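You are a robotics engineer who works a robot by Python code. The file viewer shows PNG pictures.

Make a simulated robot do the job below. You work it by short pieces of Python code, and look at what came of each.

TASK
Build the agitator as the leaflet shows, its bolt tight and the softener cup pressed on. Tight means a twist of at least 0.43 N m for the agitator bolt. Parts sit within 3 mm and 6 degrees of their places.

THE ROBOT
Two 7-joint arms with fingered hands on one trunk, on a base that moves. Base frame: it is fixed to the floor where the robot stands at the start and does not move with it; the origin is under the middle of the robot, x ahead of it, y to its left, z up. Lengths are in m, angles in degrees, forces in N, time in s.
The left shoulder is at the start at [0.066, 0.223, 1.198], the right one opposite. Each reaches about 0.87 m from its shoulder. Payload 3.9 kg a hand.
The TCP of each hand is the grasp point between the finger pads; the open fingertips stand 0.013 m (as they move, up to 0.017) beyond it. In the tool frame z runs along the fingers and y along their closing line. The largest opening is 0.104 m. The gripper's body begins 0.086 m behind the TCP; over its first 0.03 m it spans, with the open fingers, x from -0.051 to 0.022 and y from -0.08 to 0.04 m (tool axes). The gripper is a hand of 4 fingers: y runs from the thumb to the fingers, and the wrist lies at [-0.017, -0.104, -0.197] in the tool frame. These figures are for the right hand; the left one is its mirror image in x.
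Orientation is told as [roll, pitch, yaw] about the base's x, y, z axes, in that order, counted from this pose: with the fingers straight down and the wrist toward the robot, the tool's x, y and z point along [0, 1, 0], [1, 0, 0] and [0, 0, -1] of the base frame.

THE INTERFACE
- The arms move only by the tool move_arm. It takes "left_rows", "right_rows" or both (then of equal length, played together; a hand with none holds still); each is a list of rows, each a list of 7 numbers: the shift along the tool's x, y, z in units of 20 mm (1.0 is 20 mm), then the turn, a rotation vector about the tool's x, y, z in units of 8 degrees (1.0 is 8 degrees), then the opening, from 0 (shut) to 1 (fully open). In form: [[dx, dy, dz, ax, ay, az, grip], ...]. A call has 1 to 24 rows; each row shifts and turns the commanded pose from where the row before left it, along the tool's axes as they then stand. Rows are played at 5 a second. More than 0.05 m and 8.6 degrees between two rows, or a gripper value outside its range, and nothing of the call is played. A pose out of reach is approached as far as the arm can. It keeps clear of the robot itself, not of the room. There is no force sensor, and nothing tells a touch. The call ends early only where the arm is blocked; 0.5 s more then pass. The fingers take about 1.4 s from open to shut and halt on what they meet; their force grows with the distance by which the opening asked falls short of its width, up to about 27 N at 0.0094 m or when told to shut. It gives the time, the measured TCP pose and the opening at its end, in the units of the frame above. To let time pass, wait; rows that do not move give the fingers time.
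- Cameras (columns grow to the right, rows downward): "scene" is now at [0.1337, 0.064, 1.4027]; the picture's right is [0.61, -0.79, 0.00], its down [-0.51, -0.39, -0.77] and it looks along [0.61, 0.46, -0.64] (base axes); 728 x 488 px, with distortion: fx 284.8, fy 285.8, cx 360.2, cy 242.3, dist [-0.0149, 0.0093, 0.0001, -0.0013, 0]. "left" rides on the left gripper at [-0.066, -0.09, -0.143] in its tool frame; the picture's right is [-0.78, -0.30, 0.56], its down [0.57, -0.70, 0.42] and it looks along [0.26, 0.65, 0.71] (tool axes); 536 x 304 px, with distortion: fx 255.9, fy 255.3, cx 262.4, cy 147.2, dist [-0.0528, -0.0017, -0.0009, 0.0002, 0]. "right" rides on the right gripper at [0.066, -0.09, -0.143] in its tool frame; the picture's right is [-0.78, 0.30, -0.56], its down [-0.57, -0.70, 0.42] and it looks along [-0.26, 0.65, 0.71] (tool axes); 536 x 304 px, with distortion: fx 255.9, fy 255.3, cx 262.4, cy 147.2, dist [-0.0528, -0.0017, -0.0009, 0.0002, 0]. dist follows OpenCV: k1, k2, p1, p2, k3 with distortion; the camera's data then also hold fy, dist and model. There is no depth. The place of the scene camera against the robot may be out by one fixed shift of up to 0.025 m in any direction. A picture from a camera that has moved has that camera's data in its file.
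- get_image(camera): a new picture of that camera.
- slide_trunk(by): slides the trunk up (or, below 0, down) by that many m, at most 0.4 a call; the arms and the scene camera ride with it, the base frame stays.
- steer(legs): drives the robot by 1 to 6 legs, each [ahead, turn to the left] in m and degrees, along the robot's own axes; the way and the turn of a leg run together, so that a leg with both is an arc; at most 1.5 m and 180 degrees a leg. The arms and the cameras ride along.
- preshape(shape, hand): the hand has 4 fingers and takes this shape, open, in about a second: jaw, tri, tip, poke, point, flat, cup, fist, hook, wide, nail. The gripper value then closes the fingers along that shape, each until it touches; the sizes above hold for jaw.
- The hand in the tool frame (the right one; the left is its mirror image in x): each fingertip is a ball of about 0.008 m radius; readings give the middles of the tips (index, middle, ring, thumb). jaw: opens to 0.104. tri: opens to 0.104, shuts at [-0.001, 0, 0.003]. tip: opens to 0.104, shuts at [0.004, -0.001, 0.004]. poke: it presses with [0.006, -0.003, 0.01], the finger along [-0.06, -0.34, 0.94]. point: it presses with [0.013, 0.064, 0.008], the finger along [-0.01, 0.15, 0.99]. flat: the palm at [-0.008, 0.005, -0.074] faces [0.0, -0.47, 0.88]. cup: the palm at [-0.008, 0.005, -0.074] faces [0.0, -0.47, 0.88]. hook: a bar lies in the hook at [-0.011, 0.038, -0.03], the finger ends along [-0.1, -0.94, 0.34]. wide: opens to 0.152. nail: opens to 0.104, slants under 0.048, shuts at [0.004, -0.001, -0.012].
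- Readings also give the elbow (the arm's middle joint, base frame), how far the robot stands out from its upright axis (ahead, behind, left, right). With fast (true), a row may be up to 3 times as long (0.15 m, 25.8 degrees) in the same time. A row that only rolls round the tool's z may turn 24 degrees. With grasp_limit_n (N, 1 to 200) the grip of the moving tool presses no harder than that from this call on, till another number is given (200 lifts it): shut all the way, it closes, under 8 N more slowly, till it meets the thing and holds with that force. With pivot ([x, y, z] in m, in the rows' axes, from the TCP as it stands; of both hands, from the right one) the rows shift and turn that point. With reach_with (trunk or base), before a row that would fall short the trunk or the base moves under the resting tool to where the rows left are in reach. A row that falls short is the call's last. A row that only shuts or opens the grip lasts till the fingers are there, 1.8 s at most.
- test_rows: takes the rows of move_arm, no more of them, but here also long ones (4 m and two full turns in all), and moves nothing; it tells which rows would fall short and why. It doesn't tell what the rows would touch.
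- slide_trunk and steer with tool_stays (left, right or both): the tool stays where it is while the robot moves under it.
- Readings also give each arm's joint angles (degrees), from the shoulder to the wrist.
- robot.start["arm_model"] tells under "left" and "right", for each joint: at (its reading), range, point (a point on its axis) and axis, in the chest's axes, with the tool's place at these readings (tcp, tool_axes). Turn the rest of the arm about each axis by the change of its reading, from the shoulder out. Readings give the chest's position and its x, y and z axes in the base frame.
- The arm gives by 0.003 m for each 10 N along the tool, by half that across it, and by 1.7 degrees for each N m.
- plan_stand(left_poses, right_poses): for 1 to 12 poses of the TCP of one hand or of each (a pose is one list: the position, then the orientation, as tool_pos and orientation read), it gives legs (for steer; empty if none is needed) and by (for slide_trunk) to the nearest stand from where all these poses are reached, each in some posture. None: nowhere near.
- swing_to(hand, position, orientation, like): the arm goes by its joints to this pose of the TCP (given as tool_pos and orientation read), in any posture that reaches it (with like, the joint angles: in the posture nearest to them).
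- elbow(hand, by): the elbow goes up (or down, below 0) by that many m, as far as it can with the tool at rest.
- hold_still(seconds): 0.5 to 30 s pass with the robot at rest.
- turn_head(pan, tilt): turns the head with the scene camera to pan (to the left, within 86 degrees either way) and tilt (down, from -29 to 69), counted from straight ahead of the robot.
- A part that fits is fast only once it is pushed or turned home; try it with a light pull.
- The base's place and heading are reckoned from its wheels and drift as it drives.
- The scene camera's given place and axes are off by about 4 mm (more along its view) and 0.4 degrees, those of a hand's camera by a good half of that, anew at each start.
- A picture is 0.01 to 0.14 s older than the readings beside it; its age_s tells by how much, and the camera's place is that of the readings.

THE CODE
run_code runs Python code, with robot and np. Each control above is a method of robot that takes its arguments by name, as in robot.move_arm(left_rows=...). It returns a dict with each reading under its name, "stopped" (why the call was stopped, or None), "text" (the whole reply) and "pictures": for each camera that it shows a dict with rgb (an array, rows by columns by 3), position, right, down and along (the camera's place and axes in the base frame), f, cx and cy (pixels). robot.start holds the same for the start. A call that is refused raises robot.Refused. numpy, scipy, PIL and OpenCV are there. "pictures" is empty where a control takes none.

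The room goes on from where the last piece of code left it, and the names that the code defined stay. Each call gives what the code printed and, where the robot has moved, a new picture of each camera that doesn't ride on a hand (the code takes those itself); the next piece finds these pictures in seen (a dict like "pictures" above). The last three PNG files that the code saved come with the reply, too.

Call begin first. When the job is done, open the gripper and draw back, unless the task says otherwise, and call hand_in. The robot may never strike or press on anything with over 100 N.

Request:
begin()

```text
The code runs in /workdir/runs/start0.
time_s: 0.0
left_tool_pos: [0.4144, 0.4425, 1.1334]
left_orientation: [0.1, 0.1, 0.0]
left_finger_gap: 0.1037
left_shape: jaw
left_fingertips: [[-0.0121, 0.0586, 0.0032], [0.0116, 0.0595, 0.0043], [0.0346, 0.06, 0.0004], [0.0002, -0.0602, 0.0015]]
left_joint angles: [-10.8, 64.3, 45.6, 132.4, 76.2, -97.4, 20.4]
left_elbow: [0.0529, 0.4923, 1.0885]
right_tool_pos: [0.4374, 0.0072, 1.1427]
right_orientation: [0.0, 0.0, 0.0]
right_finger_gap: 0.1035
right_shape: jaw
right_fingertips: [[0.0118, 0.0581, 0.0044], [-0.0114, 0.0603, 0.0037], [-0.0349, 0.0593, -0.0003], [0.0008, -0.0605, 0.0008]]
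right_joint angles: [97.2, 54.5, -60.9, 116.4, -104.0, 95.3, -98.7]
right_elbow: [0.3339, -0.3491, 1.3089]
trunk travel left (down, up): [-0.65, 0.29]
robot x, y, heading: [0.001, -0.0, -0.1]
stands out: [0.515, 0.235, 0.564, 0.415]
chest position: [-0.0002, -0.0013, 1.1977]
chest axes: [[1.0, 0.0, -0.0001], [0.0, 1.0, -0.0001], [0.0001, 0.0001, 1.0]]
head pan, tilt: [37.4, 40.0]
at 0 s; pictures: scene
```

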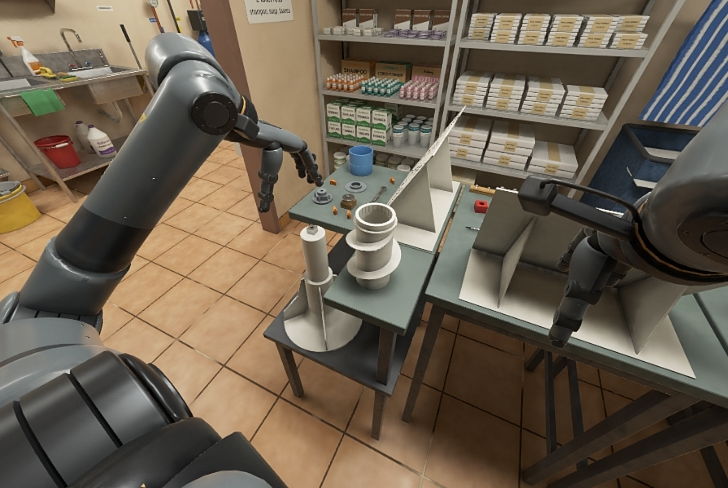

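```python
import json, numpy as np
from PIL import Image
print({k:v for k,v in robot.start.items() if k not in('pictures','text')})
print([m for m in dir(robot) if not m.startswith('_')])
for c in ['left','right']:
    r=robot.get_image(camera=c)
    p=r['pictures'][c]
    print({k:v for k,v in p.items() if k!='rgb'})
    Image.fromarray(p['rgb']).resize((1072,608),Image.LANCZOS).save(c+'.png')
p=robot.start['pictures']['scene']
print({k:v for k,v in p.items() if k!='rgb'})
Image.fromarray(p['rgb']).resize((1456,976),Image.LANCZOS).save('scene.png')
```

```text
{'stopped': None, 'time_s': 0.0, 'left_tool_pos': [0.4144, 0.4425, 1.1334], 'left_orientation': [0.1, 0.1, 0.0], 'left_finger_gap': 0.1037, 'left_shape': 'jaw', 'left_fingertips': [[-0.0121, 0.0586, 0.0032], [0.0116, 0.0595, 0.0043], [0.0346, 0.06, 0.0004], [0.0002, -0.0602, 0.0015]], 'left_joint angles': [-10.8, 64.3, 45.6, 132.4, 76.2, -97.4, 20.4], 'left_elbow': [0.0529, 0.4923, 1.0885], 'right_tool_pos': [0.4374, 0.0072, 1.1427], 'right_orientation': [0.0, 0.0, 0.0], 'right_finger_gap': 0.1035, 'right_shape': 'jaw', 'right_fingertips': [[0.0118, 0.0581, 0.0044], [-0.0114, 0.0603, 0.0037], [-0.0349, 0.0593, -0.0003], [0.0008, -0.0605, 0.0008]], 'right_joint angles': [97.2, 54.5, -60.9, 116.4, -104.0, 95.3, -98.7], 'right_elbow': [0.3339, -0.3491, 1.3089], 'trunk travel left (down, up)': [-0.65, 0.29], 'robot x, y, heading': [0.001, -0.0, -0.1], 'stands out': [0.515, 0.235, 0.564, 0.415], 'chest position': [-0.0002, -0.0013, 1.1977], 'chest axes': [[1.0, 0.0, -0.0001], [0.0, 1.0, -0.0001], [0.0001, 0.0001, 1.0]], 'head pan, tilt': [37.4, 40.0], 'arm_model': {'left': {'at': [-10.78, 64.26, 45.63, 132.42, 76.22, -97.36, 20.39], 'range': [[-66.0, 170.0], [-23.0, 147.0], [-147.0, 147.0], [2.0, 144.0], [-164.0, 164.0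], [-115.0, 115.0], [-172.0, 172.0]], 'point': [[0.0698, 0.1534, 0.0001], [0.066, 0.2228, 0.0005], [0.0549, 0.3006, -0.0362], [0.0525, 0.4927, -0.1066], [0.1381, 0.4818, -0.0334], [0.3094, 0.4595, 0.1328], [0.3425, 0.4595, 0.0889]], 'axis': [[0.0, -0.9553, -0.2956], [0.9824, 0.0553, -0.1786], [0.1274, -0.8973, 0.4227], [0.6065, -0.2668, -0.749], [-0.6653, 0.3455, -0.6618], [-0.2784, -0.9373, -0.2095], [-0.6018, 0.0002, 0.7987]], 'slides': [False, False, False, False, False, False, False], 'tcp': [0.4138, 0.4426, -0.0637], 'tool_axes': [[0.0002, 1.0, -0.0001], [1.0, -0.0002, -0.0001], [-0.0001, -0.0001, -1.0]]}, 'right': {'at': [97.15, 54.45, -60.85, 116.38, -103.97, 95.27, -98.71], 'range': [[-66.0, 170.0], [-23.0, 147.0], [-147.0, 147.0], [2.0, 144.0], [-164.0, 164.0], [-115.0, 115.0], [-172.0, 172.0]], 'point': [[0.0698, -0.1537, 0.0001], [0.0902, -0.2164, 0.0221], [0.1587, -0.264, 0.0459], [0.3324, -0.3506, 0.1108], [0.3666, -0.247, 0.1402], [0.333, -0.0095, 0.1418], [0.3661, -0.0095, 0.0978]], 'axis': [[0.0, -0.9554, 0.2954], [0.1247, -0.2931, -0.9479], [0.7896, -0.5492, 0.2737], [-0.4015, -0.1252, 0.9073], [0.0648, 0.9843, 0.1645], [-0.7896, 0.1514, -0.5946], [0.6016, 0.0005, -0.7988]], 'slides': [False, False, False, False, False, False, False], 'tcp': [0.4374, 0.0074, -0.0548], 'tool_axes': [[-0.0004, 1.0, 0.0003], [1.0, 0.0004, -0.0003], [-0.0003, 0.0003, -1.0]]}}}
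['Refused', 'start']
{'position': array([0.3252, 0.3773, 1.2761]), 'right': array([-0.2978, -0.7755, -0.5568]), 'down': array([-0.701 ,  0.5735, -0.4239]), 'along': array([ 0.648 ,  0.264 , -0.7143]), 'f': 255.9, 'cx': 262.4, 'cy': 147.2, 'fy': 255.3, 'dist': array([-0.0528, -0.0017, -0.0009,  0.0002,  0.    ]), 'model': 'radial', 'age_s': 0.039}
{'position': array([0.3472, 0.0734, 1.284 ]), 'right': array([ 0.297 , -0.7757,  0.5568]), 'down': array([-0.7014, -0.5729, -0.424 ]), 'along': array([ 0.6479, -0.2646, -0.7143]), 'f': 255.9, 'cx': 262.4, 'cy': 147.2, 'fy': 255.3, 'dist': array([-0.0528, -0.0017, -0.0009,  0.0002,  0.    ]), 'model': 'radial', 'age_s': 0.042}
{'position': array([0.1337, 0.064 , 1.4027]), 'right': array([ 0.6069, -0.7948,  0.    ]), 'down': array([-0.5111, -0.3903, -0.7658]), 'along': array([ 0.6087,  0.4648, -0.643 ]), 'f': 284.8, 'cx': 360.2, 'cy': 242.3, 'fy': 285.8, 'dist': array([-0.0149,  0.0093,  0.0001, -0.0013,  0.    ]), 'model': 'radial', 'age_s': 0.033}
at 0 s; pictures: left.png, right.png, scene.png
```

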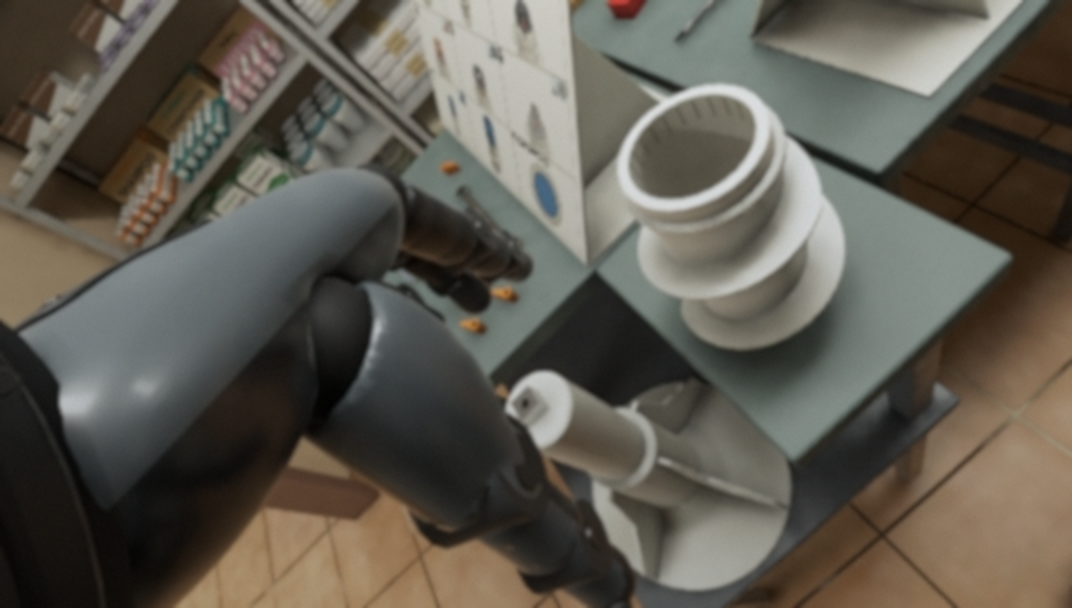

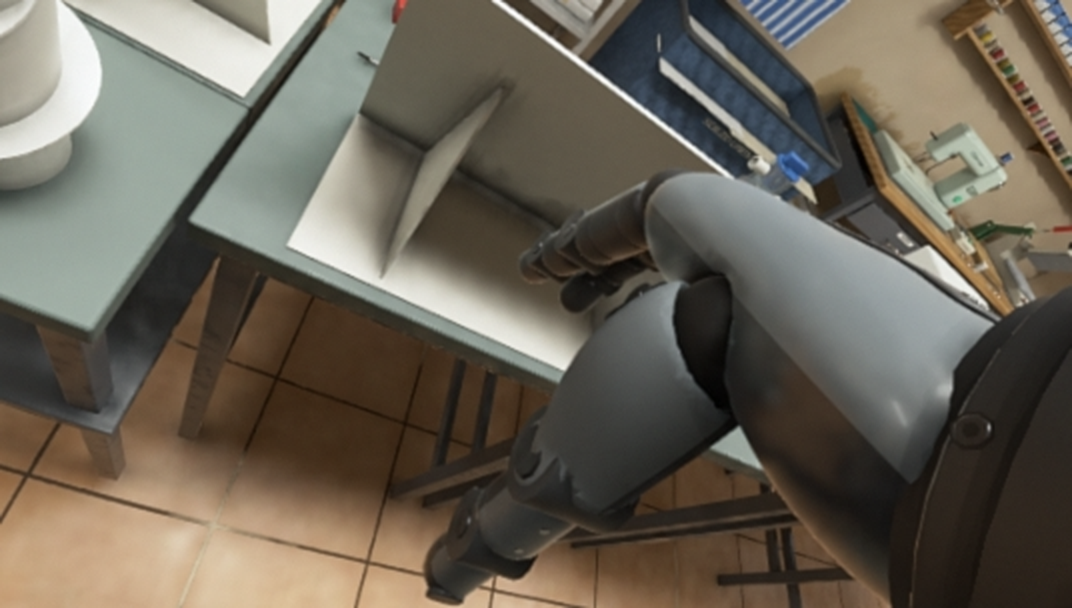

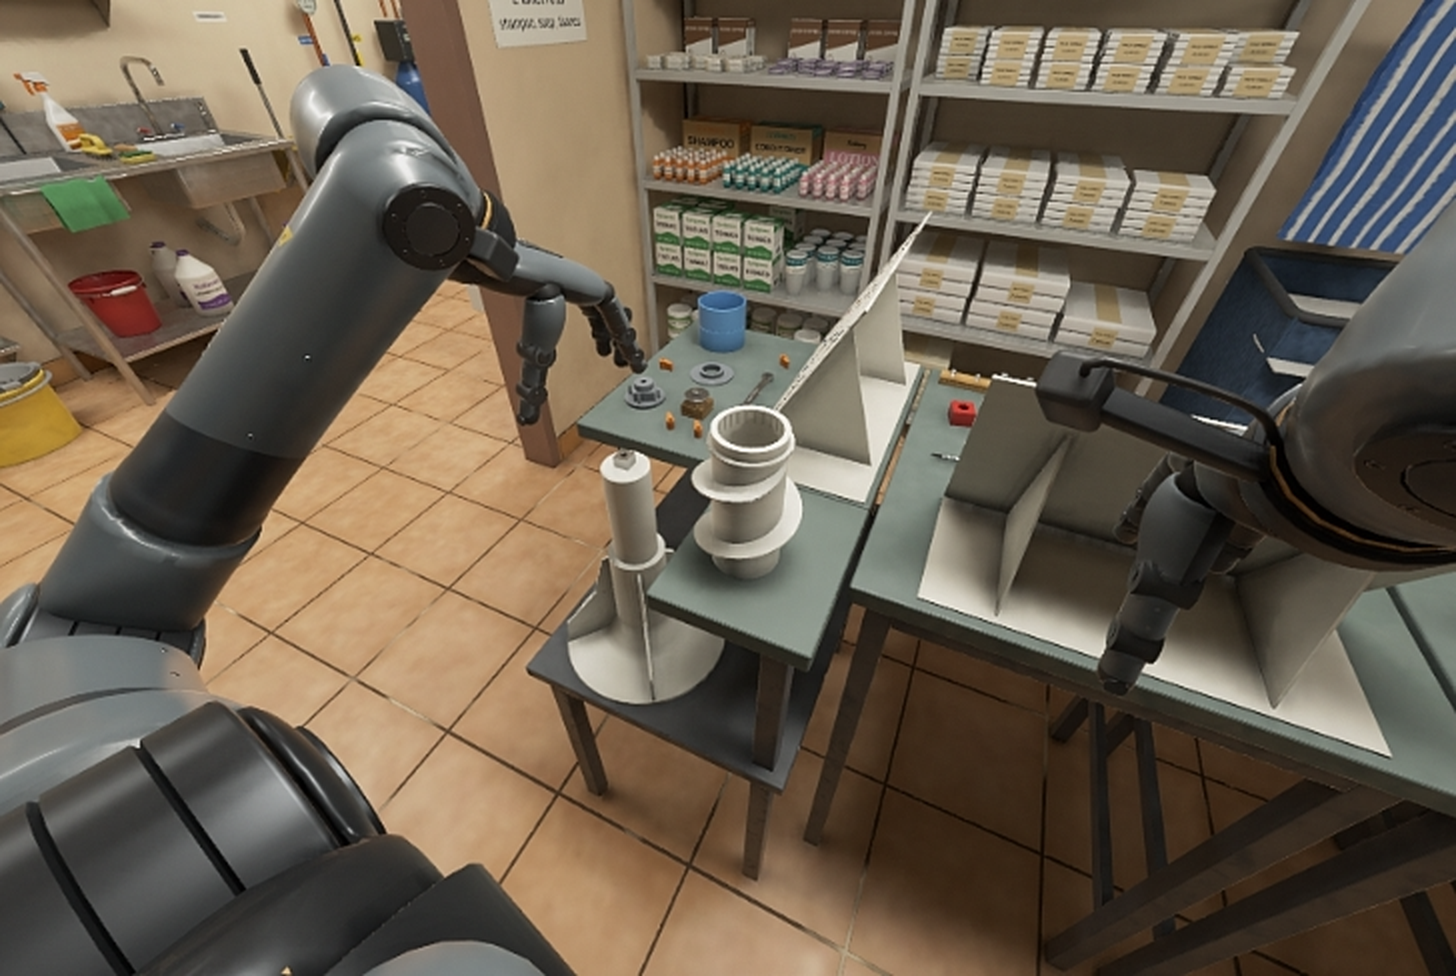

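```python
import cv2, numpy as np
from scipy.spatial.transform import Rotation as Rot
from PIL import Image, ImageDraw
np.set_printoptions(precision=4,suppress=True,linewidth=160)
def Kof(p): return np.array([[p['f'],0,p['cx']],[0,p['fy'],p['cy']],[0,0,1.]])
def Rc(p): return np.array([p['right'],p['down'],p['along']],float).T
def ray(p,u,v):
    n=cv2.undistortPoints(np.array([[[u,v]]],float),Kof(p),np.array(p['dist'],float))[0,0]
    d=Rc(p)@np.array([n[0],n[1],1.]); return np.array(p['position'],float),d/np.linalg.norm(d)
def onz(p,u,v,z):
    o,d=ray(p,u,v); return o+d*(z-o[2])/d[2]
def proj(p,X):
    X=np.atleast_2d(np.array(X,float))
    Xc=(X-np.array(p['position']))@Rc(p)
    uv,_=cv2.projectPoints(Xc,np.zeros(3),np.zeros(3),Kof(p),np.array(p['dist'],float))
    return uv[:,0,:] if len(X)>1 else uv[0,0]
def tri(obs):
    A=np.zeros((3,3));b=np.zeros(3);rs=[]
    for p,u,v in obs:
        o,d=ray(p,u,v);M=np.eye(3)-np.outer(d,d);A+=M;b+=M@o;rs.append((o,d))
    X=np.linalg.solve(A,b)
    return X,[round(float(np.linalg.norm(np.cross(X-o,d))),4) for o,d in rs]
def pic(c): return robot.get_image(camera=c)['pictures'][c]
def save(p,name,s=2,box=None):
    im=Image.fromarray(p['rgb'])
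    if box: im=im.crop(box)
    im.resize((int(im.width*s),int(im.height*s)),Image.LANCZOS).save(name)
S0=robot.start['pictures']['scene'];L0=pic('left');R0=pic('right')
pts={'post top':[(S0,312.5,228),(L0,263,201)],'auger top':[(S0,375.5,213.5),(L0,347,73)],
'tbl corner near':[(S0,404,330),(L0,505,128),(R0,46,167)],'tbl corner L':[(S0,324,297),(L0,397,230)],
'lower corner':[(S0,389,394),(L0,478,198),(R0,57,214)],
'right tbl corner':[(S0,426,293),(L0,439,85),(R0,95,111)],'dog':[(S0,335,211),(L0,236,163)],'dog2':[(S0,349,214),(L0,252,147)],'dog3':[(S0,392,180),(L0,225,84)]}
for k,o in pts.items(): print(k,*tri(o))
for k,(u,v) in {'farL':(289,213),'far':(337,165),'cup':(361,172),'cam':(322,200),'pl':(356,187)}.items(): print(k,onz(S0,u,v,0.8))
for k,(u,v) in {'pillar':(275,233),'legL':(298,397),'leg':(376,438),'legR':(406,421),'sink':(76,201)}.items(): print(k,onz(S0,u,v,0))
```

```text
post top [0.537  0.5363 0.9404] [0.0035, 0.0035]
auger top [0.5319 0.3325 1.0709] [0.0052, 0.0052]
tbl corner near [0.4561 0.1966 0.8783] [0.0026, 0.0015, 0.0018]
tbl corner L [0.4153 0.3883 0.8835] [0.0037, 0.0037]
lower corner [0.4633 0.2067 0.5364] [0.0026, 0.0017, 0.0031]
right tbl corner [0.5663 0.2062 0.883 ] [0.0054, 0.0023, 0.0037]
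dog [0.6876 0.5913 0.8914] [0.0035, 0.0035]
dog2 [0.6937 0.5392 0.8969] [0.0046, 0.0046]
dog3 [0.9585 0.5484 0.8976] [0.0061, 0.0061]
farL [0.6776 0.8152 0.8   ]
far [1.0988 0.9427 0.8   ]
cup [1.1102 0.8048 0.8   ]
cam [0.8199 0.78   0.8   ]
pl [0.9849 0.7365 0.8   ]
pillar [1.1408 1.6874 0.    ]
legL [0.3965 0.6292 0.    ]
leg [0.4828 0.2455 0.    ]
legR [ 0.6153  0.1772 -0.    ]
sink [0.3347 3.5338 0.    ]
at 0 s; pictures: none, as the robot has not moved
```

```python
for k,(u,v) in {'farL':(289,213),'far':(337,165),'cup':(361,172),'cam':(322,200),'pl':(356,187),'bolt':(348,205),'backfar':(462,183),'notch':(347,233),'rt':(471,185)}.items(): print(k,onz(S0,u,v,0.88))
for k,(u,v) in {'lowL':(264,334),'lowN':(389,394)}.items(): print(k,onz(S0,u,v,0.536))
r=robot.turn_head(pan=86,tilt=35);print(r['text']);p=r['pictures'].get('scene') or pic('scene');save(p,'a.png',1.5);SL=p
r=robot.turn_head(pan=-20,tilt=35);p=r['pictures'].get('scene') or pic('scene');save(p,'b.png',1.5)
r=robot.turn_head(pan=-86,tilt=35);p=r['pictures'].get('scene') or pic('scene');save(p,'c.png',1.5)
```

```text
farL [0.6054 0.7155 0.88  ]
far [0.9707 0.8261 0.88  ]
cup [0.9806 0.7065 0.88  ]
cam [0.7288 0.6849 0.88  ]
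pl [0.8719 0.6473 0.88  ]
bolt [0.7588 0.5932 0.88  ]
backfar [1.1421 0.346  0.88  ]
notch [0.6387 0.499  0.88  ]
rt [1.148  0.3129 0.88  ]
lowL [0.3669 0.6567 0.536 ]
lowN [0.4621 0.209  0.536 ]
time_s: 1.6
left_tool_pos: [0.4144, 0.4425, 1.1334]
left_orientation: [0.1, 0.1, 0.0]
left_finger_gap: 0.1037
left_shape: jaw
left_fingertips: [[-0.0121, 0.0586, 0.0032], [0.0116, 0.0595, 0.0043], [0.0346, 0.06, 0.0004], [0.0002, -0.0602, 0.0015]]
left_joint angles: [-10.8, 64.3, 45.6, 132.4, 76.2, -97.4, 20.4]
left_elbow: [0.0529, 0.4923, 1.0885]
right_tool_pos: [0.4373, 0.0072, 1.1427]
right_orientation: [0.0, 0.0, 0.0]
right_finger_gap: 0.1035
right_shape: jaw
right_fingertips: [[0.0118, 0.0581, 0.0044], [-0.0114, 0.0603, 0.0037], [-0.0349, 0.0593, -0.0003], [0.0008, -0.0605, 0.0008]]
right_joint angles: [97.2, 54.5, -60.9, 116.4, -104.0, 95.3, -98.7]
right_elbow: [0.3339, -0.3491, 1.3089]
trunk travel left (down, up): [-0.65, 0.29]
robot x, y, heading: [0.001, -0.0, -0.1]
stands out: [0.515, 0.235, 0.564, 0.415]
chest position: [-0.0002, -0.0013, 1.1977]
chest axes: [[1.0, 0.0, -0.0001], [0.0, 1.0, -0.0001], [0.0001, 0.0001, 1.0]]
head pan, tilt: [86.0, 35.1]
at 6 s; pictures: scene, a.png, b.png, c.png
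```

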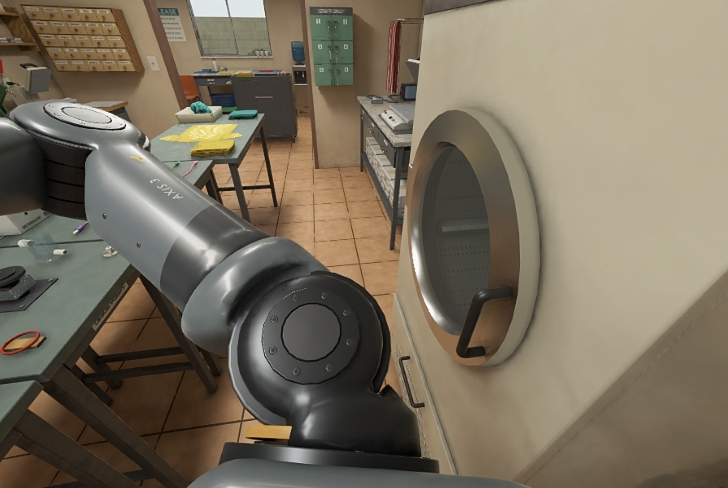

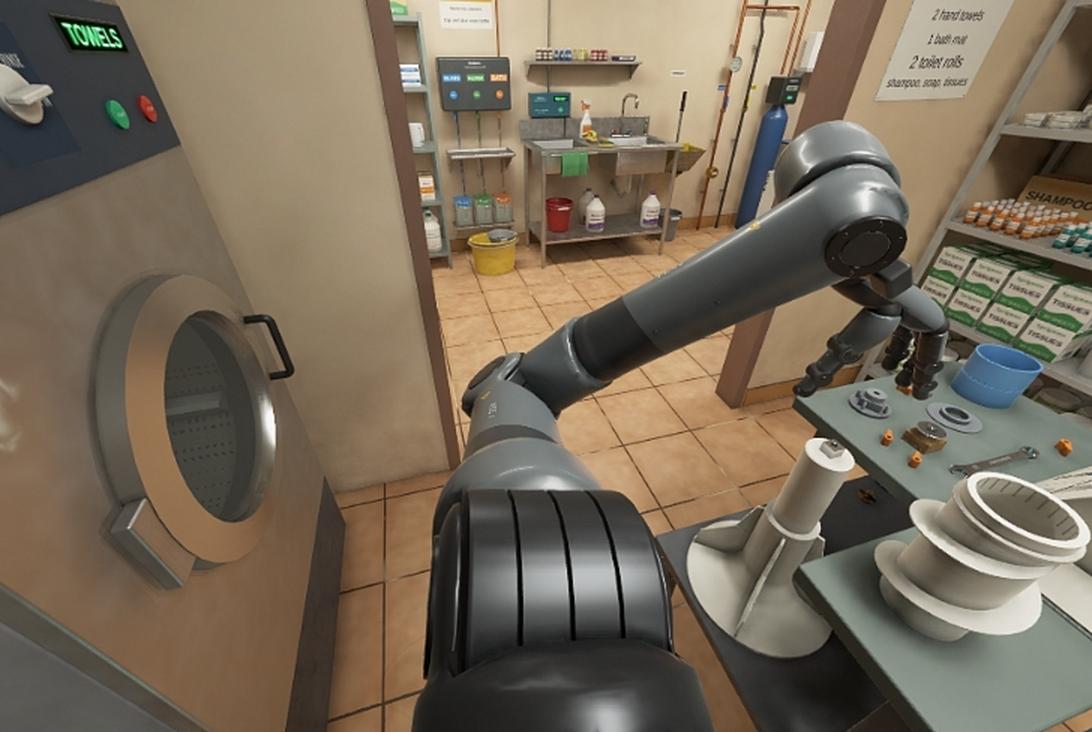

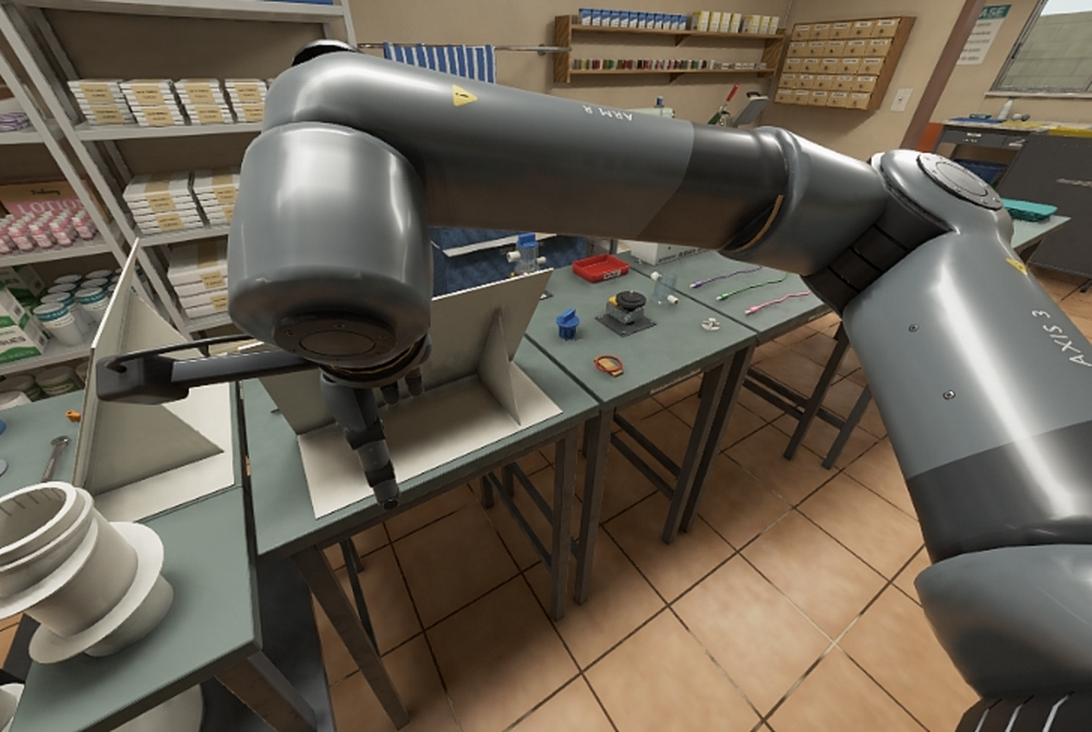

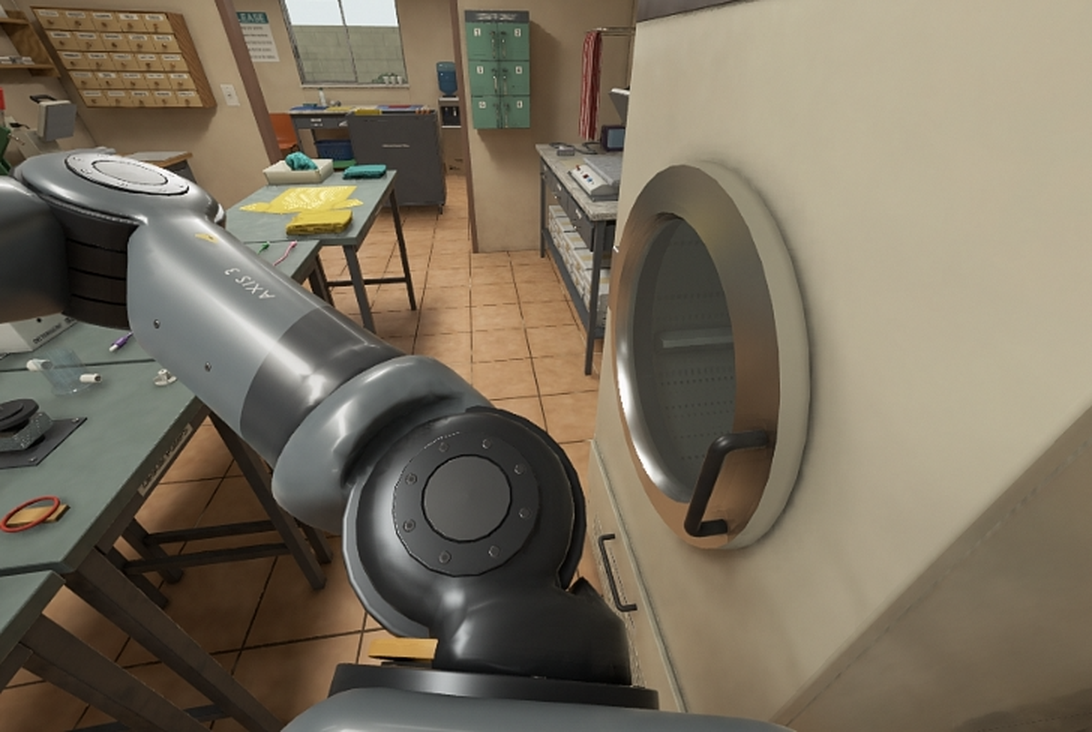

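```python
for k,(u,v) in {'washer far':(345,522),'washer near':(325,730),'wall L':(335,505),'wall end':(452,482),'door post':(733,407),'door post L':(717,395),'wall R':(800,392),'shelf foot':(858,388),'bucket':(492,275)}.items(): print(k,onz(SL,u/1.5,v/1.5,0))
for k,(u,v) in {'tbl corner':(793,402),'tbl near':(800,567),'notch':(912,508)}.items(): print(k,onz(SL,u/1.5,v/1.5,0.88))
print(onz(SL,655/1.5,537/1.5,0.536))
print(tri([(SL,793/1.5,402/1.5),(S0,289,213)]))
print(tri([(SL,830/1.5,447/1.5),(S0,312.5,228),(L0,263,201)]))
r=robot.turn_head(pan=60,tilt=60);p=r['pictures'].get('scene') or pic('scene');save(p,'a.png',1.5)
r=robot.turn_head(pan=55,tilt=20);p=r['pictures'].get('scene') or pic('scene');save(p,'b.png',1.5)
```

```text
washer far [-0.6095  1.1319  0.    ]
washer near [-0.4741  0.507   0.    ]
wall L [-0.6716  1.2121  0.    ]
wall end [-0.2252  1.2943  0.    ]
door post [1.141  1.6685 0.    ]
door post L [1.0988 1.7668 0.    ]
wall R [1.549  1.7597 0.    ]
shelf foot [1.8806 1.7703 0.    ]
bucket [-0.1084  3.3917 -0.    ]
tbl corner [0.5887 0.7027 0.88  ]
tbl near [0.4154 0.3847 0.88  ]
notch [0.6314 0.4592 0.88  ]
[0.3569 0.655  0.536 ]
(array([0.6173, 0.7337, 0.8589]), [0.0059, 0.0059])
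(array([0.5413, 0.5416, 0.9312]), [0.0039, 0.0058, 0.002])
at 10 s; pictures: scene, a.png, b.png
```

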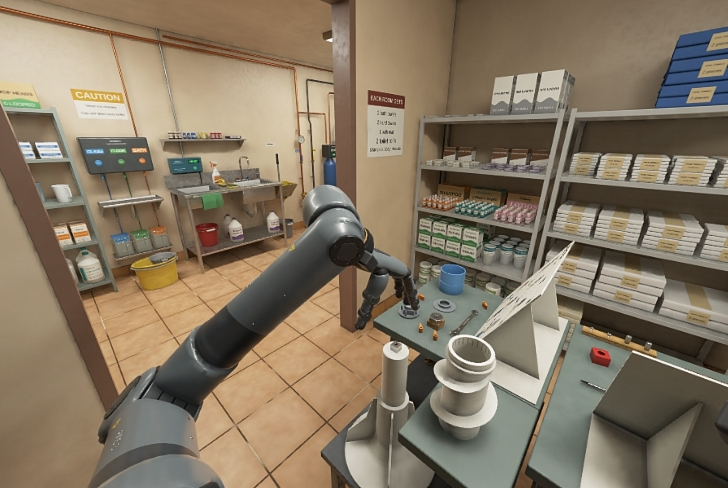

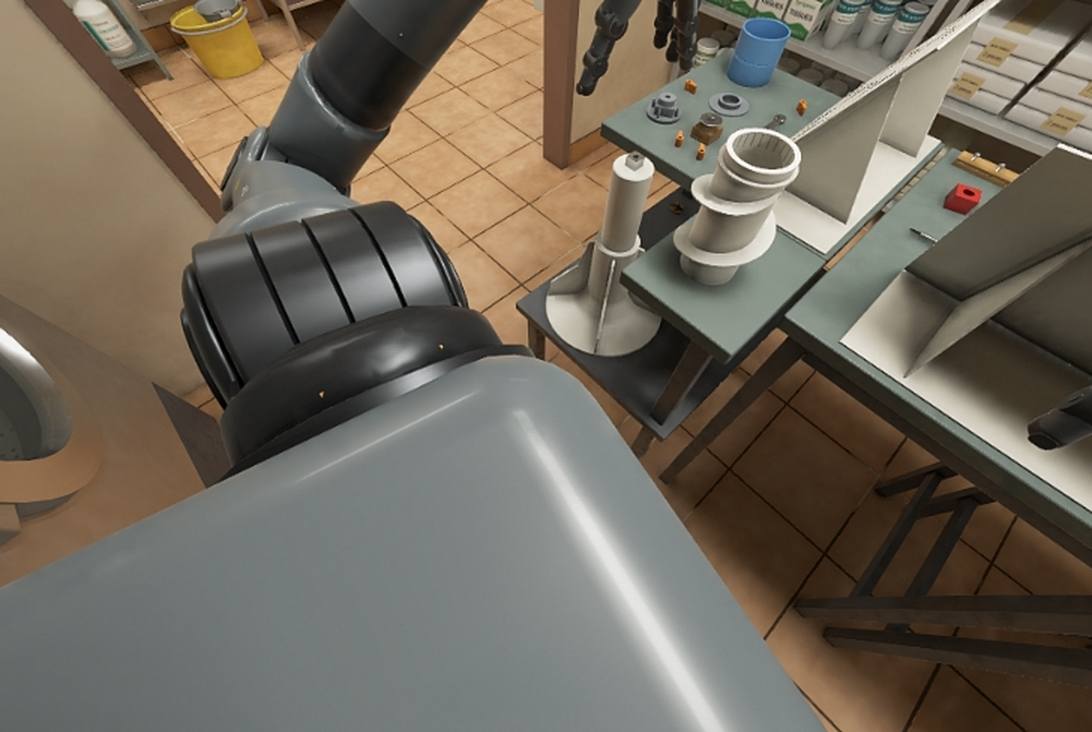

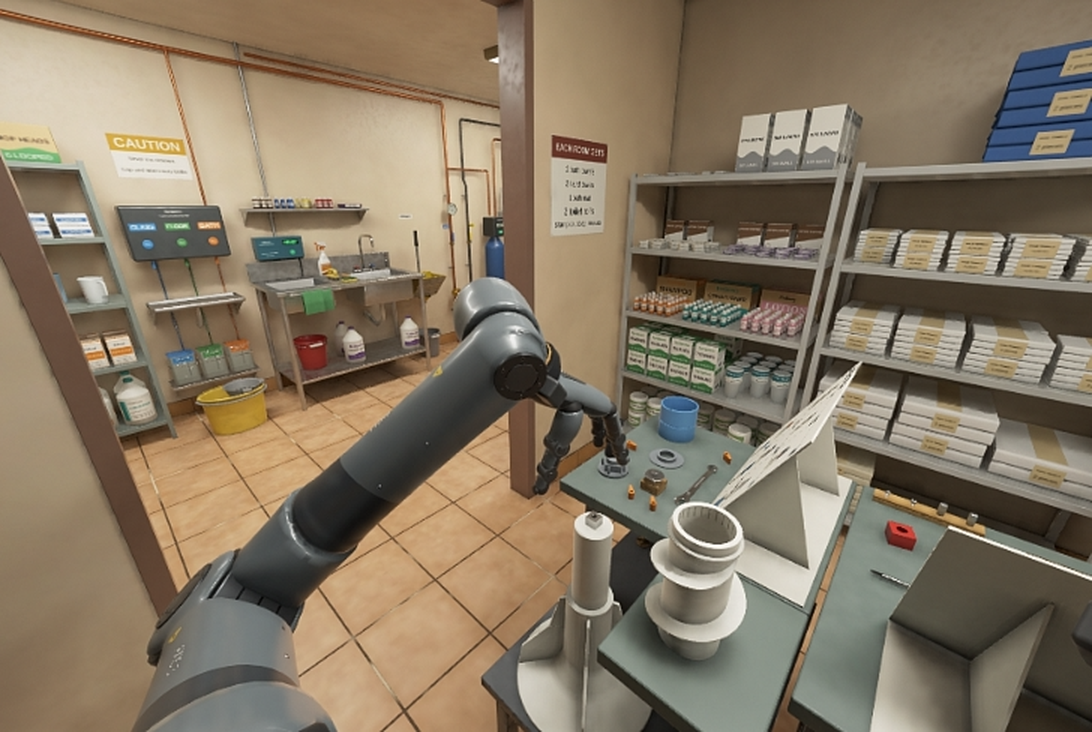

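```python
from scipy.optimize import least_squares
AM=robot.start['arm_model']
R0m=np.array([[0,1,0],[1,0,0],[0,0,-1.]]).T
def o2R(o): return Rot.from_euler('xyz',o,degrees=True).as_matrix()@R0m
def R2o(R): return Rot.from_matrix(R@R0m.T).as_euler('xyz',degrees=True)
def fk(h,q,pts=False):
    m=AM[h];R=np.eye(3);t=np.zeros(3);P=[]
    for i in range(7):
        a=np.array(m['axis'][i]);a=a/np.linalg.norm(a);p=np.array(m['point'][i])
        P.append(R@p+t)
        Ri=Rot.from_rotvec(a*np.radians(q[i]-m['at'][i])).as_matrix()
        t=R@(p-Ri@p)+t;R=R@Ri
    T=R@np.array(m['tcp'])+t;Rt=R@np.array(m['tool_axes']).T
    return (T,Rt,np.array(P)) if pts else (T,Rt)
ST={}
def upd(r):
    for k,v in r.items():
        if k not in('pictures','text'): ST[k]=v
    return r
upd(r)
def chest(): return np.array(ST['chest position']),np.array(ST['chest axes']).T
def ik(h,pos,R,q0,w=0.0005,ch=None):
    c,C=ch or chest();p=C.T@(np.array(pos)-c);Rr=C.T@R
    rg=np.array(AM[h]['range'])
    def f(q):
        T,Rt=fk(h,q);return np.r_[(T-p)*10,Rot.from_matrix(Rt@Rr.T).as_rotvec()*2,(q-q0)*w]
    s=least_squares(f,np.clip(q0,rg[:,0]+3,rg[:,1]-3),bounds=(rg[:,0]+2,rg[:,1]-2))
    return s.x,np.linalg.norm(s.fun[:3])/10,np.degrees(np.linalg.norm(s.fun[3:6])/2)
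for h in['left','right']:
    for q in ([0,0,0,2,0,0,0],[0,0,0,90,0,0,0],[-20,10,0,120,0,0,0],[-20,15,0,120,90,0,0],[-20,15,0,120,-90,0,0]):
        T,R,P=fk(h,q,True);print(h,q,T,R2o(R),'elbow',P[3],'wrist',P[5])
r=upd(robot.slide_trunk(by=0.25));print(r['text'])
```

```text
left [0, 0, 0, 2, 0, 0, 0] [ 0.0545  0.2676 -0.8515] [ 0.0045 35.0057 -0.0005] elbow [ 0.0996  0.2229 -0.289 ] wrist [ 0.0816  0.2845 -0.6307]
left [0, 0, 0, 90, 0, 0, 0] [ 0.6602  0.2676 -0.3537] [  0.0079 -52.9943  -0.0081] elbow [ 0.0996  0.2229 -0.289 ] wrist [ 0.4404  0.2845 -0.3188]
left [-20, 10, 0, 120, 0, 0, 0] [ 0.5534  0.3319 -0.2297] [ 22.471  -61.7458 -17.5248] elbow [-0.0073  0.2706 -0.2766] wrist [ 0.3305  0.3399 -0.2327]
left [-20, 15, 0, 120, 90, 0, 0] [ 0.5574  0.2623 -0.255 ] [-88.7673 -18.1521  52.2139] elbow [-0.0081  0.2952 -0.2711] wrist [ 0.3434  0.3076 -0.2996]
left [-20, 15, 0, 120, -90, 0, 0] [ 0.5409  0.3065 -0.1518] [107.1873   6.055  -52.6646] elbow [-0.0081  0.2952 -0.2711] wrist [ 0.322   0.2757 -0.1825]
right [0, 0, 0, 2, 0, 0, 0] [ 0.0549 -0.2678 -0.8518] [ 0.0061 34.9818  0.0186] elbow [ 0.0996 -0.2231 -0.2891] wrist [ 0.0819 -0.2846 -0.6308]
right [0, 0, 0, 90, 0, 0, 0] [ 0.6604 -0.2678 -0.3535] [ -0.0022 -53.0182   0.0112] elbow [ 0.0996 -0.2231 -0.2891] wrist [ 0.4405 -0.2846 -0.3188]
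right [-20, 10, 0, 120, 0, 0, 0] [ 0.5536 -0.3321 -0.2296] [-22.4762 -61.7689  17.5402] elbow [-0.0073 -0.2709 -0.2768] wrist [ 0.3305 -0.3401 -0.2327]
right [-20, 15, 0, 120, 90, 0, 0] [ 0.5575 -0.2625 -0.2549] [ 88.7863 -18.158  -52.2161] elbow [-0.008  -0.2955 -0.2712] wrist [ 0.3435 -0.3078 -0.2995]
right [-20, 15, 0, 120, -90, 0, 0] [ 0.541  -0.3067 -0.1517] [-107.1961    6.0432   52.6802] elbow [-0.008  -0.2955 -0.2712] wrist [ 0.3221 -0.276  -0.1825]
time_s: 13.3
left_tool_pos: [0.4148, 0.4431, 1.3831]
left_orientation: [0.1, 0.2, 0.0]
left_finger_gap: 0.1037
left_shape: jaw
left_fingertips: [[-0.0121, 0.0586, 0.0032], [0.0116, 0.0595, 0.0043], [0.0346, 0.06, 0.0004], [0.0002, -0.0602, 0.0015]]
left_joint angles: [-10.6, 64.4, 45.7, 132.3, 76.4, -97.5, 20.4]
left_elbow: [0.0548, 0.4958, 1.3424]
right_tool_pos: [0.4384, 0.0069, 1.3917]
right_orientation: [0.0, 0.1, 0.0]
right_finger_gap: 0.1035
right_shape: jaw
right_fingertips: [[0.0118, 0.0581, 0.0044], [-0.0114, 0.0603, 0.0037], [-0.0352, 0.0601, 0.0004], [0.0008, -0.0605, 0.0008]]
right_joint angles: [97.2, 54.5, -60.7, 116.3, -103.9, 95.4, -98.8]
right_elbow: [0.3298, -0.35, 1.5539]
trunk travel left (down, up): [-0.9, 0.04]
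robot x, y, heading: [0.001, -0.0, -0.1]
stands out: [0.515, 0.235, 0.565, 0.415]
chest position: [0.0, 0.0002, 1.4459]
chest axes: [[1.0, 0.0, -0.0004], [0.0, 1.0, -0.0002], [0.0004, 0.0002, 1.0]]
head pan, tilt: [55.1, 20.1]
at 13 s; pictures: scene
```

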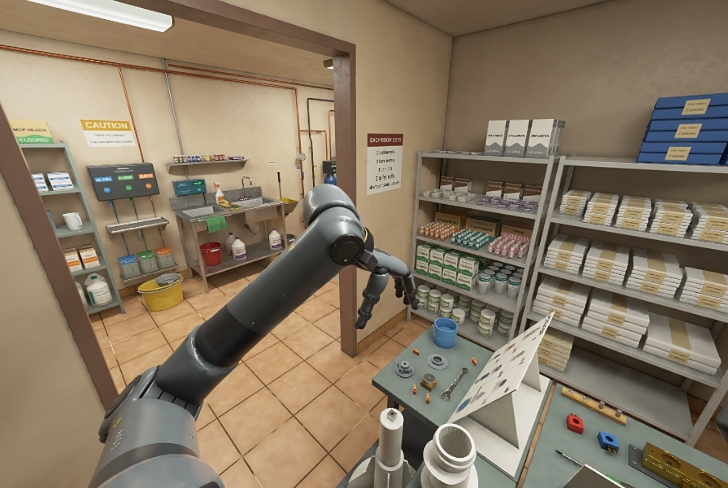

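```python
S1=seen['scene']
print(tri([(S1,554,312),(S0,465,107)]))
for q in ([25,0,25,115,0,0,0],[25,0,-25,115,0,0,0],[25,0,20,115,0,-40,0],[25,0,20,115,0,40,0],[25,0,20,115,90,-40,0],[25,0,20,115,60,-40,0]):
    T,R,P=fk('left',q,True);print(q,T,R2o(R),'elbow',P[3],'wrist',P[5])
for q in ([25,0,25,115,0,0,0],[25,0,-25,115,0,0,0],[25,0,20,115,0,-40,0],[25,0,20,115,0,40,0]):
    T,R,P=fk('right',q,True);print(q,T,R2o(R),'elbow',P[3],'wrist',P[5])
```

```text
(array([1.1031, 0.3852, 1.1518]), [0.0005, 0.0005])
[25, 0, 25, 115, 0, 0, 0] [0.6053 0.4348 0.1072] [-140.6321  -76.6377  157.2288] elbow [ 0.2212  0.2237 -0.2512] wrist [ 0.4384  0.3838 -0.032 ]
[25, 0, -25, 115, 0, 0, 0] [ 0.5798 -0.0437  0.1097] [ 128.8266  -75.5278 -160.1236] elbow [ 0.2181  0.1988 -0.2519] wrist [ 0.4485  0.0828 -0.0189]
[25, 0, 20, 115, 0, -40, 0] [ 0.6719  0.3819 -0.0279] [-13.2199 -60.3534  22.7134] elbow [ 0.2218  0.2212 -0.2509] wrist [ 0.4503  0.3557 -0.026 ]
[25, 0, 20, 115, 0, 40, 0] [0.4904 0.3718 0.193 ] [-171.6599  -38.6923 -174.0597] elbow [ 0.2218  0.2212 -0.2509] wrist [ 0.4503  0.3557 -0.026 ]
[25, 0, 20, 115, 90, -40, 0] [0.6212 0.166  0.0781] [-112.5784  -43.9644   36.2828] elbow [ 0.2218  0.2212 -0.2509] wrist [ 0.508   0.2999 -0.0599]
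[25, 0, 20, 115, 60, -40, 0] [0.6705 0.2152 0.0212] [-84.3777 -50.5655  37.7294] elbow [ 0.2218  0.2212 -0.2509] wrist [ 0.4959  0.3294 -0.0579]
[25, 0, 25, 115, 0, 0, 0] [ 0.6052 -0.4351  0.1074] [ 140.6688  -76.6171 -157.2646] elbow [ 0.2213 -0.224  -0.2513] wrist [ 0.4385 -0.384  -0.0319]
[25, 0, -25, 115, 0, 0, 0] [0.5798 0.0435 0.11  ] [-128.9013  -75.5081  160.2005] elbow [ 0.2182 -0.1991 -0.252 ] wrist [ 0.4485 -0.083  -0.0188]
[25, 0, 20, 115, 0, -40, 0] [ 0.672  -0.3822 -0.0277] [ 13.2378 -60.3745 -22.7276] elbow [ 0.2219 -0.2215 -0.251 ] wrist [ 0.4503 -0.3559 -0.0259]
[25, 0, 20, 115, 0, 40, 0] [ 0.4903 -0.372   0.1931] [171.6535 -38.6694 174.0639] elbow [ 0.2219 -0.2215 -0.251 ] wrist [ 0.4503 -0.3559 -0.0259]
at 13 s; pictures: none, as the robot has not moved
```

```python
def brief(r=None):
    s=ST
    print('t',s['time_s'],'stop',s.get('stopped'),'base',s['robot x, y, heading'],'chestz',s['chest position'][2],'out',s['stands out'])
    for h in['left','right']: print(' ',h,s[h+'_tool_pos'],s[h+'_orientation'],'gap',s[h+'_finger_gap'],s[h+'_shape'],'q',s[h+'_joint angles'],'elb',s[h+'_elbow'])
def swingq(h,q):
    T,R=fk(h,q);c,C=chest()
    r=upd(robot.swing_to(hand=h,position=list(map(float,c+C@T)),orientation=list(map(float,R2o(C@R))),like=list(map(float,q))));return r
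qt=[12,0,-14,125,0,-35,0]
print(fk('left',qt,True),fk('right',qt,True))
for h in['right','left']:
    try: r=swingq(h,qt);brief()
    except robot.Refused as e: print(h,e)
```

```text
(array([ 0.6276,  0.1001, -0.0426]), array([[ 0.2963,  0.4037,  0.8656],
       [ 0.9536, -0.1764, -0.2441],
       [ 0.0542,  0.8977, -0.4372]]), array([[ 0.0698,  0.1534,  0.0001],
       [ 0.0741,  0.2228,  0.0006],
       [ 0.0913,  0.2222, -0.0844],
       [ 0.1593,  0.212 , -0.2771],
       [ 0.2512,  0.1801, -0.2193],
       [ 0.4204,  0.1825, -0.0495],
       [ 0.4718,  0.166 , -0.039 ]])) (array([ 0.6277, -0.1003, -0.0424]), array([[-0.2964,  0.4033,  0.8658],
       [ 0.9535,  0.1763,  0.2443],
       [-0.0542,  0.8979, -0.4368]]), array([[ 0.0698, -0.1537,  0.0001],
       [ 0.074 , -0.2231,  0.0005],
       [ 0.0913, -0.2225, -0.0845],
       [ 0.1594, -0.2123, -0.2772],
       [ 0.2511, -0.1804, -0.2194],
       [ 0.4204, -0.1827, -0.0495],
       [ 0.4718, -0.1662, -0.0389]]))
t 17.9 stop None base [0.001, -0.0, -0.1] chestz 1.4411 out [0.675, 0.235, 0.566, 0.542]
  left [0.4147, 0.4428, 1.383] [0.1, 0.1, 0.0] gap 0.1037 jaw q [-10.1, 65.0, 46.0, 132.0, 76.9, -97.9, 20.6] elb [0.057, 0.4931, 1.3382]
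  right [0.6279, -0.1005, 1.4037] [-7.0, -64.0, 23.6] gap 0.104 jaw q [67.2, 79.1, -82.3, 120.4, -42.0, -48.9, 126.0] elb [0.2383, -0.4672, 1.4686]
t 21.7 stop None base [0.001, -0.0, -0.1] chestz 1.4436 out [0.674, 0.235, 0.541, 0.542]
  left [0.6283, 0.1006, 1.3982] [7.2, -63.9, -23.7] gap 0.1038 jaw q [64.3, 78.0, -80.2, 119.8, -43.1, -49.1, 125.2] elb [0.2418, 0.4667, 1.4601]
  right [0.6277, -0.1003, 1.403] [-7.3, -63.9, 23.9] gap 0.104 jaw q [66.9, 78.8, -82.4, 120.3, -42.4, -49.1, 126.0] elb [0.2406, -0.4658, 1.4688]
at 22 s; pictures: scene
```

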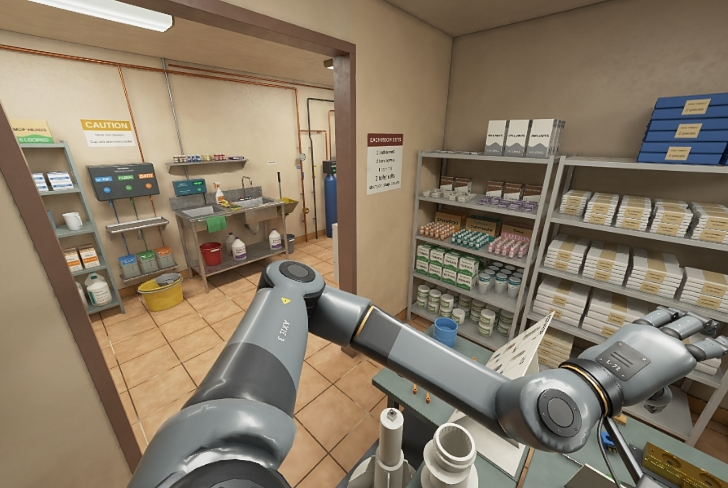

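```python
for h in['right','left']:
    try: r=upd(robot.elbow(hand=h,by=-0.3));print(r['text'][:300] if r['stopped'] else '');brief()
    except robot.Refused as e: print(h,e)
```

```text
t 24.2 stop None base [0.001, -0.0, -0.1] chestz 1.4416 out [0.675, 0.235, 0.542, 0.331]
  left [0.6275, 0.1016, 1.3998] [7.1, -64.0, -23.6] gap 0.1038 jaw q [66.4, 78.4, -82.2, 120.0, -42.7, -49.4, 125.9] elb [0.2443, 0.4698, 1.4617]
  right [0.6277, -0.0988, 1.4035] [-7.4, -63.9, 24.0] gap 0.104 jaw q [13.7, 11.7, -17.7, 123.8, -7.4, -32.8, 17.8] elb [0.1707, -0.2699, 1.1727]

t 26.8 stop None base [0.001, -0.0, -0.1] chestz 1.4426 out [0.675, 0.235, 0.315, 0.331]
  left [0.629, 0.1, 1.3981] [7.1, -64.0, -23.6] gap 0.1038 jaw q [12.7, 8.4, -16.9, 123.8, -5.9, -32.4, 13.2] elb [0.1687, 0.2537, 1.1657]
  right [0.628, -0.1007, 1.4018] [-7.3, -63.9, 23.9] gap 0.104 jaw q [13.7, 11.3, -17.6, 123.9, -7.3, -32.9, 17.4] elb [0.1723, -0.2679, 1.1694]
at 27 s; pictures: scene
```

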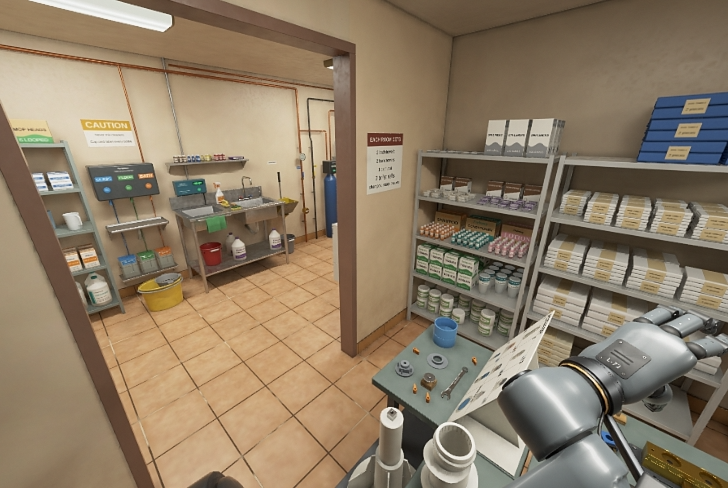

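```python
r=upd(robot.turn_head(pan=0,tilt=69));p=r['pictures'].get('scene') or pic('scene');save(p,'a.png',1.5);SD=p
print(p['position'])
Lp=pic('left');save(Lp,'left.png',1.5)
```

```text
[ 0.1157 -0.0002  1.6036]
at 28 s; pictures: scene, a.png, left.png
```

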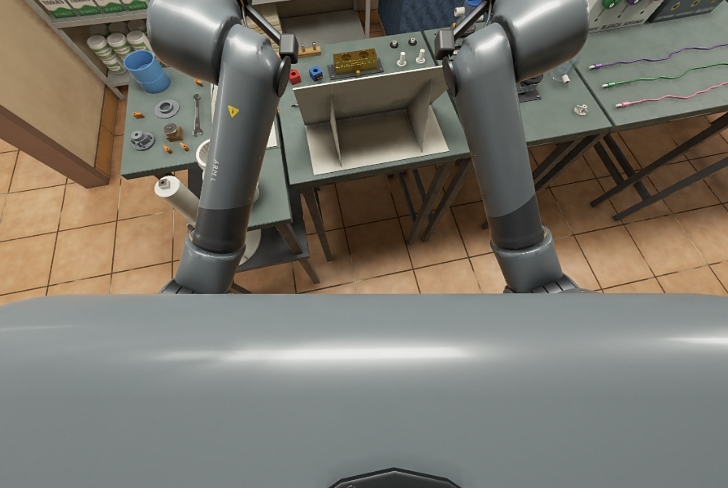

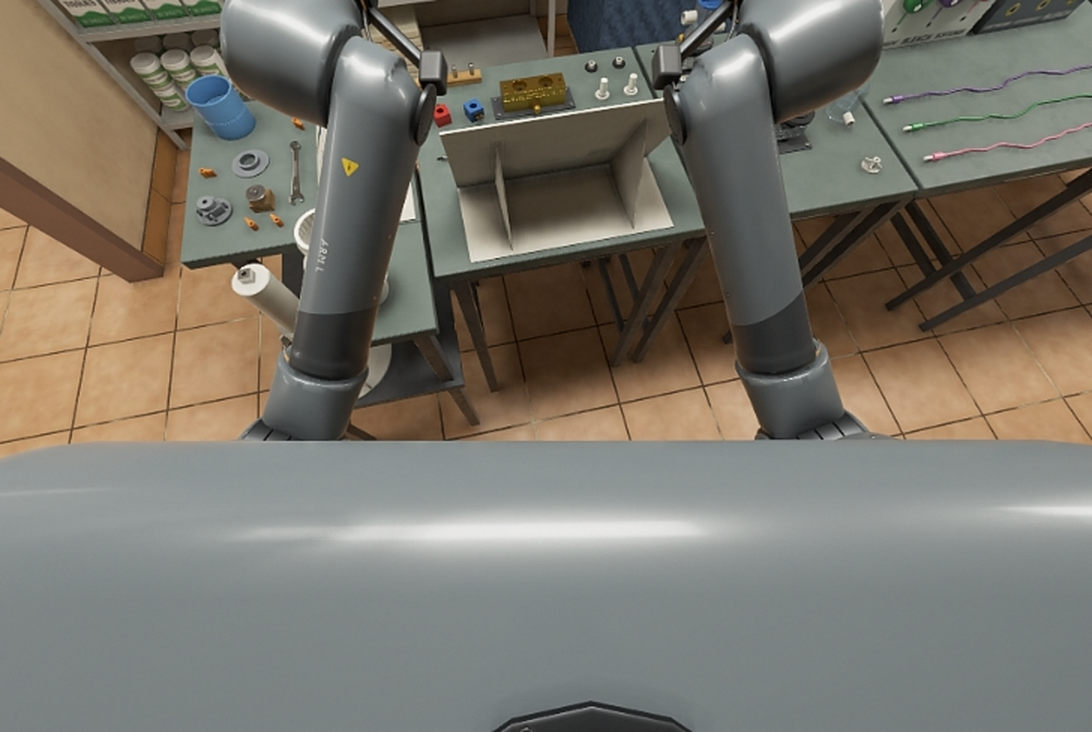

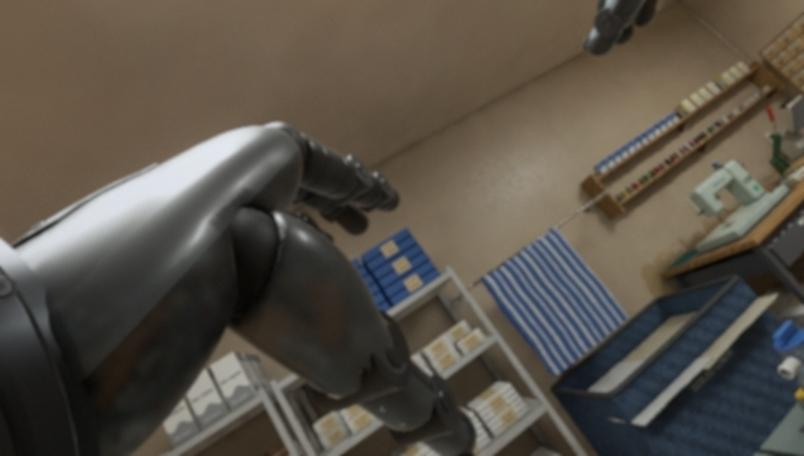

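```python
GR={'left':1.0,'right':1.0}
def pose(h): return np.array(ST[h+'_tool_pos'],float),o2R(ST[h+'_orientation'])
def mkrows(p0,Rs,p1,R1,g,step=0.03,ang=7,n=None):
    rv=Rot.from_matrix(Rs.T@R1).as_rotvec()
    if n is None: n=int(max(1,np.ceil(np.linalg.norm(p1-p0)/step),np.ceil(np.degrees(np.linalg.norm(rv))/ang)))
    rows=[];R=Rs.copy();dR=Rot.from_rotvec(rv/n).as_matrix()
    for i in range(n):
        rows.append([*map(float,R.T@(p1-p0)/n/0.02),*map(float,np.degrees(rv/n)/8),float(g)]);R=R@dR
    return rows
def play(h,rows,**kw):
    r=None
    for i in range(0,len(rows),24):
        r=upd(robot.move_arm(**{h+'_rows':rows[i:i+24]},**kw))
        if r['stopped']: print('STOPPED',r['stopped']);break
    return r
def move(h,p=None,R=None,d=None,g=None,step=0.03,ang=7,**kw):
    p0,Rs=pose(h)
    p1=p0.copy() if p is None else np.array(p,float)
    if d is not None: p1=p1+np.array(d,float)
    if R is None: R1=Rs
    else:
        R1=np.array(R,float)
        if R1.ndim==1: R1=o2R(R1)
    if g is not None: GR[h]=g
    return play(h,mkrows(p0,Rs,p1,R1,GR[h],step,ang),**kw)
for h in['left','right']:
    r=move(h,d=[-0.11,0.02 if h=='left' else -0.02,0.0],R=[7 if h=='left' else -7,-64,-15 if h=='left' else 15])
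    r2=upd(robot.elbow(hand=h,by=-0.1))
print(r.keys(),r['pictures'].keys());brief()
```

```text
dict_keys(['stopped', 'text', 'time_s', 'left_tool_pos', 'left_orientation', 'left_finger_gap', 'left_shape', 'left_fingertips', 'left_joint angles', 'left_elbow', 'right_tool_pos', 'right_orientation', 'right_finger_gap', 'right_shape', 'right_fingertips', 'right_joint angles', 'right_elbow', "right joints allow a turn about the tool's z of", 'trunk travel left (down, up)', 'robot x, y, heading', 'stands out', 'chest position', 'chest axes', 'head pan, tilt', 'pictures']) dict_keys([])
t 32.7 stop None base [0.001, -0.0, -0.1] chestz 1.4417 out [0.562, 0.235, 0.347, 0.307]
  left [0.5193, 0.1226, 1.3995] [6.9, -63.7, -15.0] gap 0.1038 jaw q [-4.4, 13.3, -27.2, 142.0, -32.0, -38.2, 29.7] elb [0.0732, 0.2752, 1.1567]
  right [0.5176, -0.1183, 1.4052] [-7.3, -64.1, 15.2] gap 0.104 jaw q [-5.6, 5.7, -27.5, 142.6, -28.8, -37.9, 19.6] elb [0.0655, -0.2406, 1.1529]
at 33 s; pictures: scene
```

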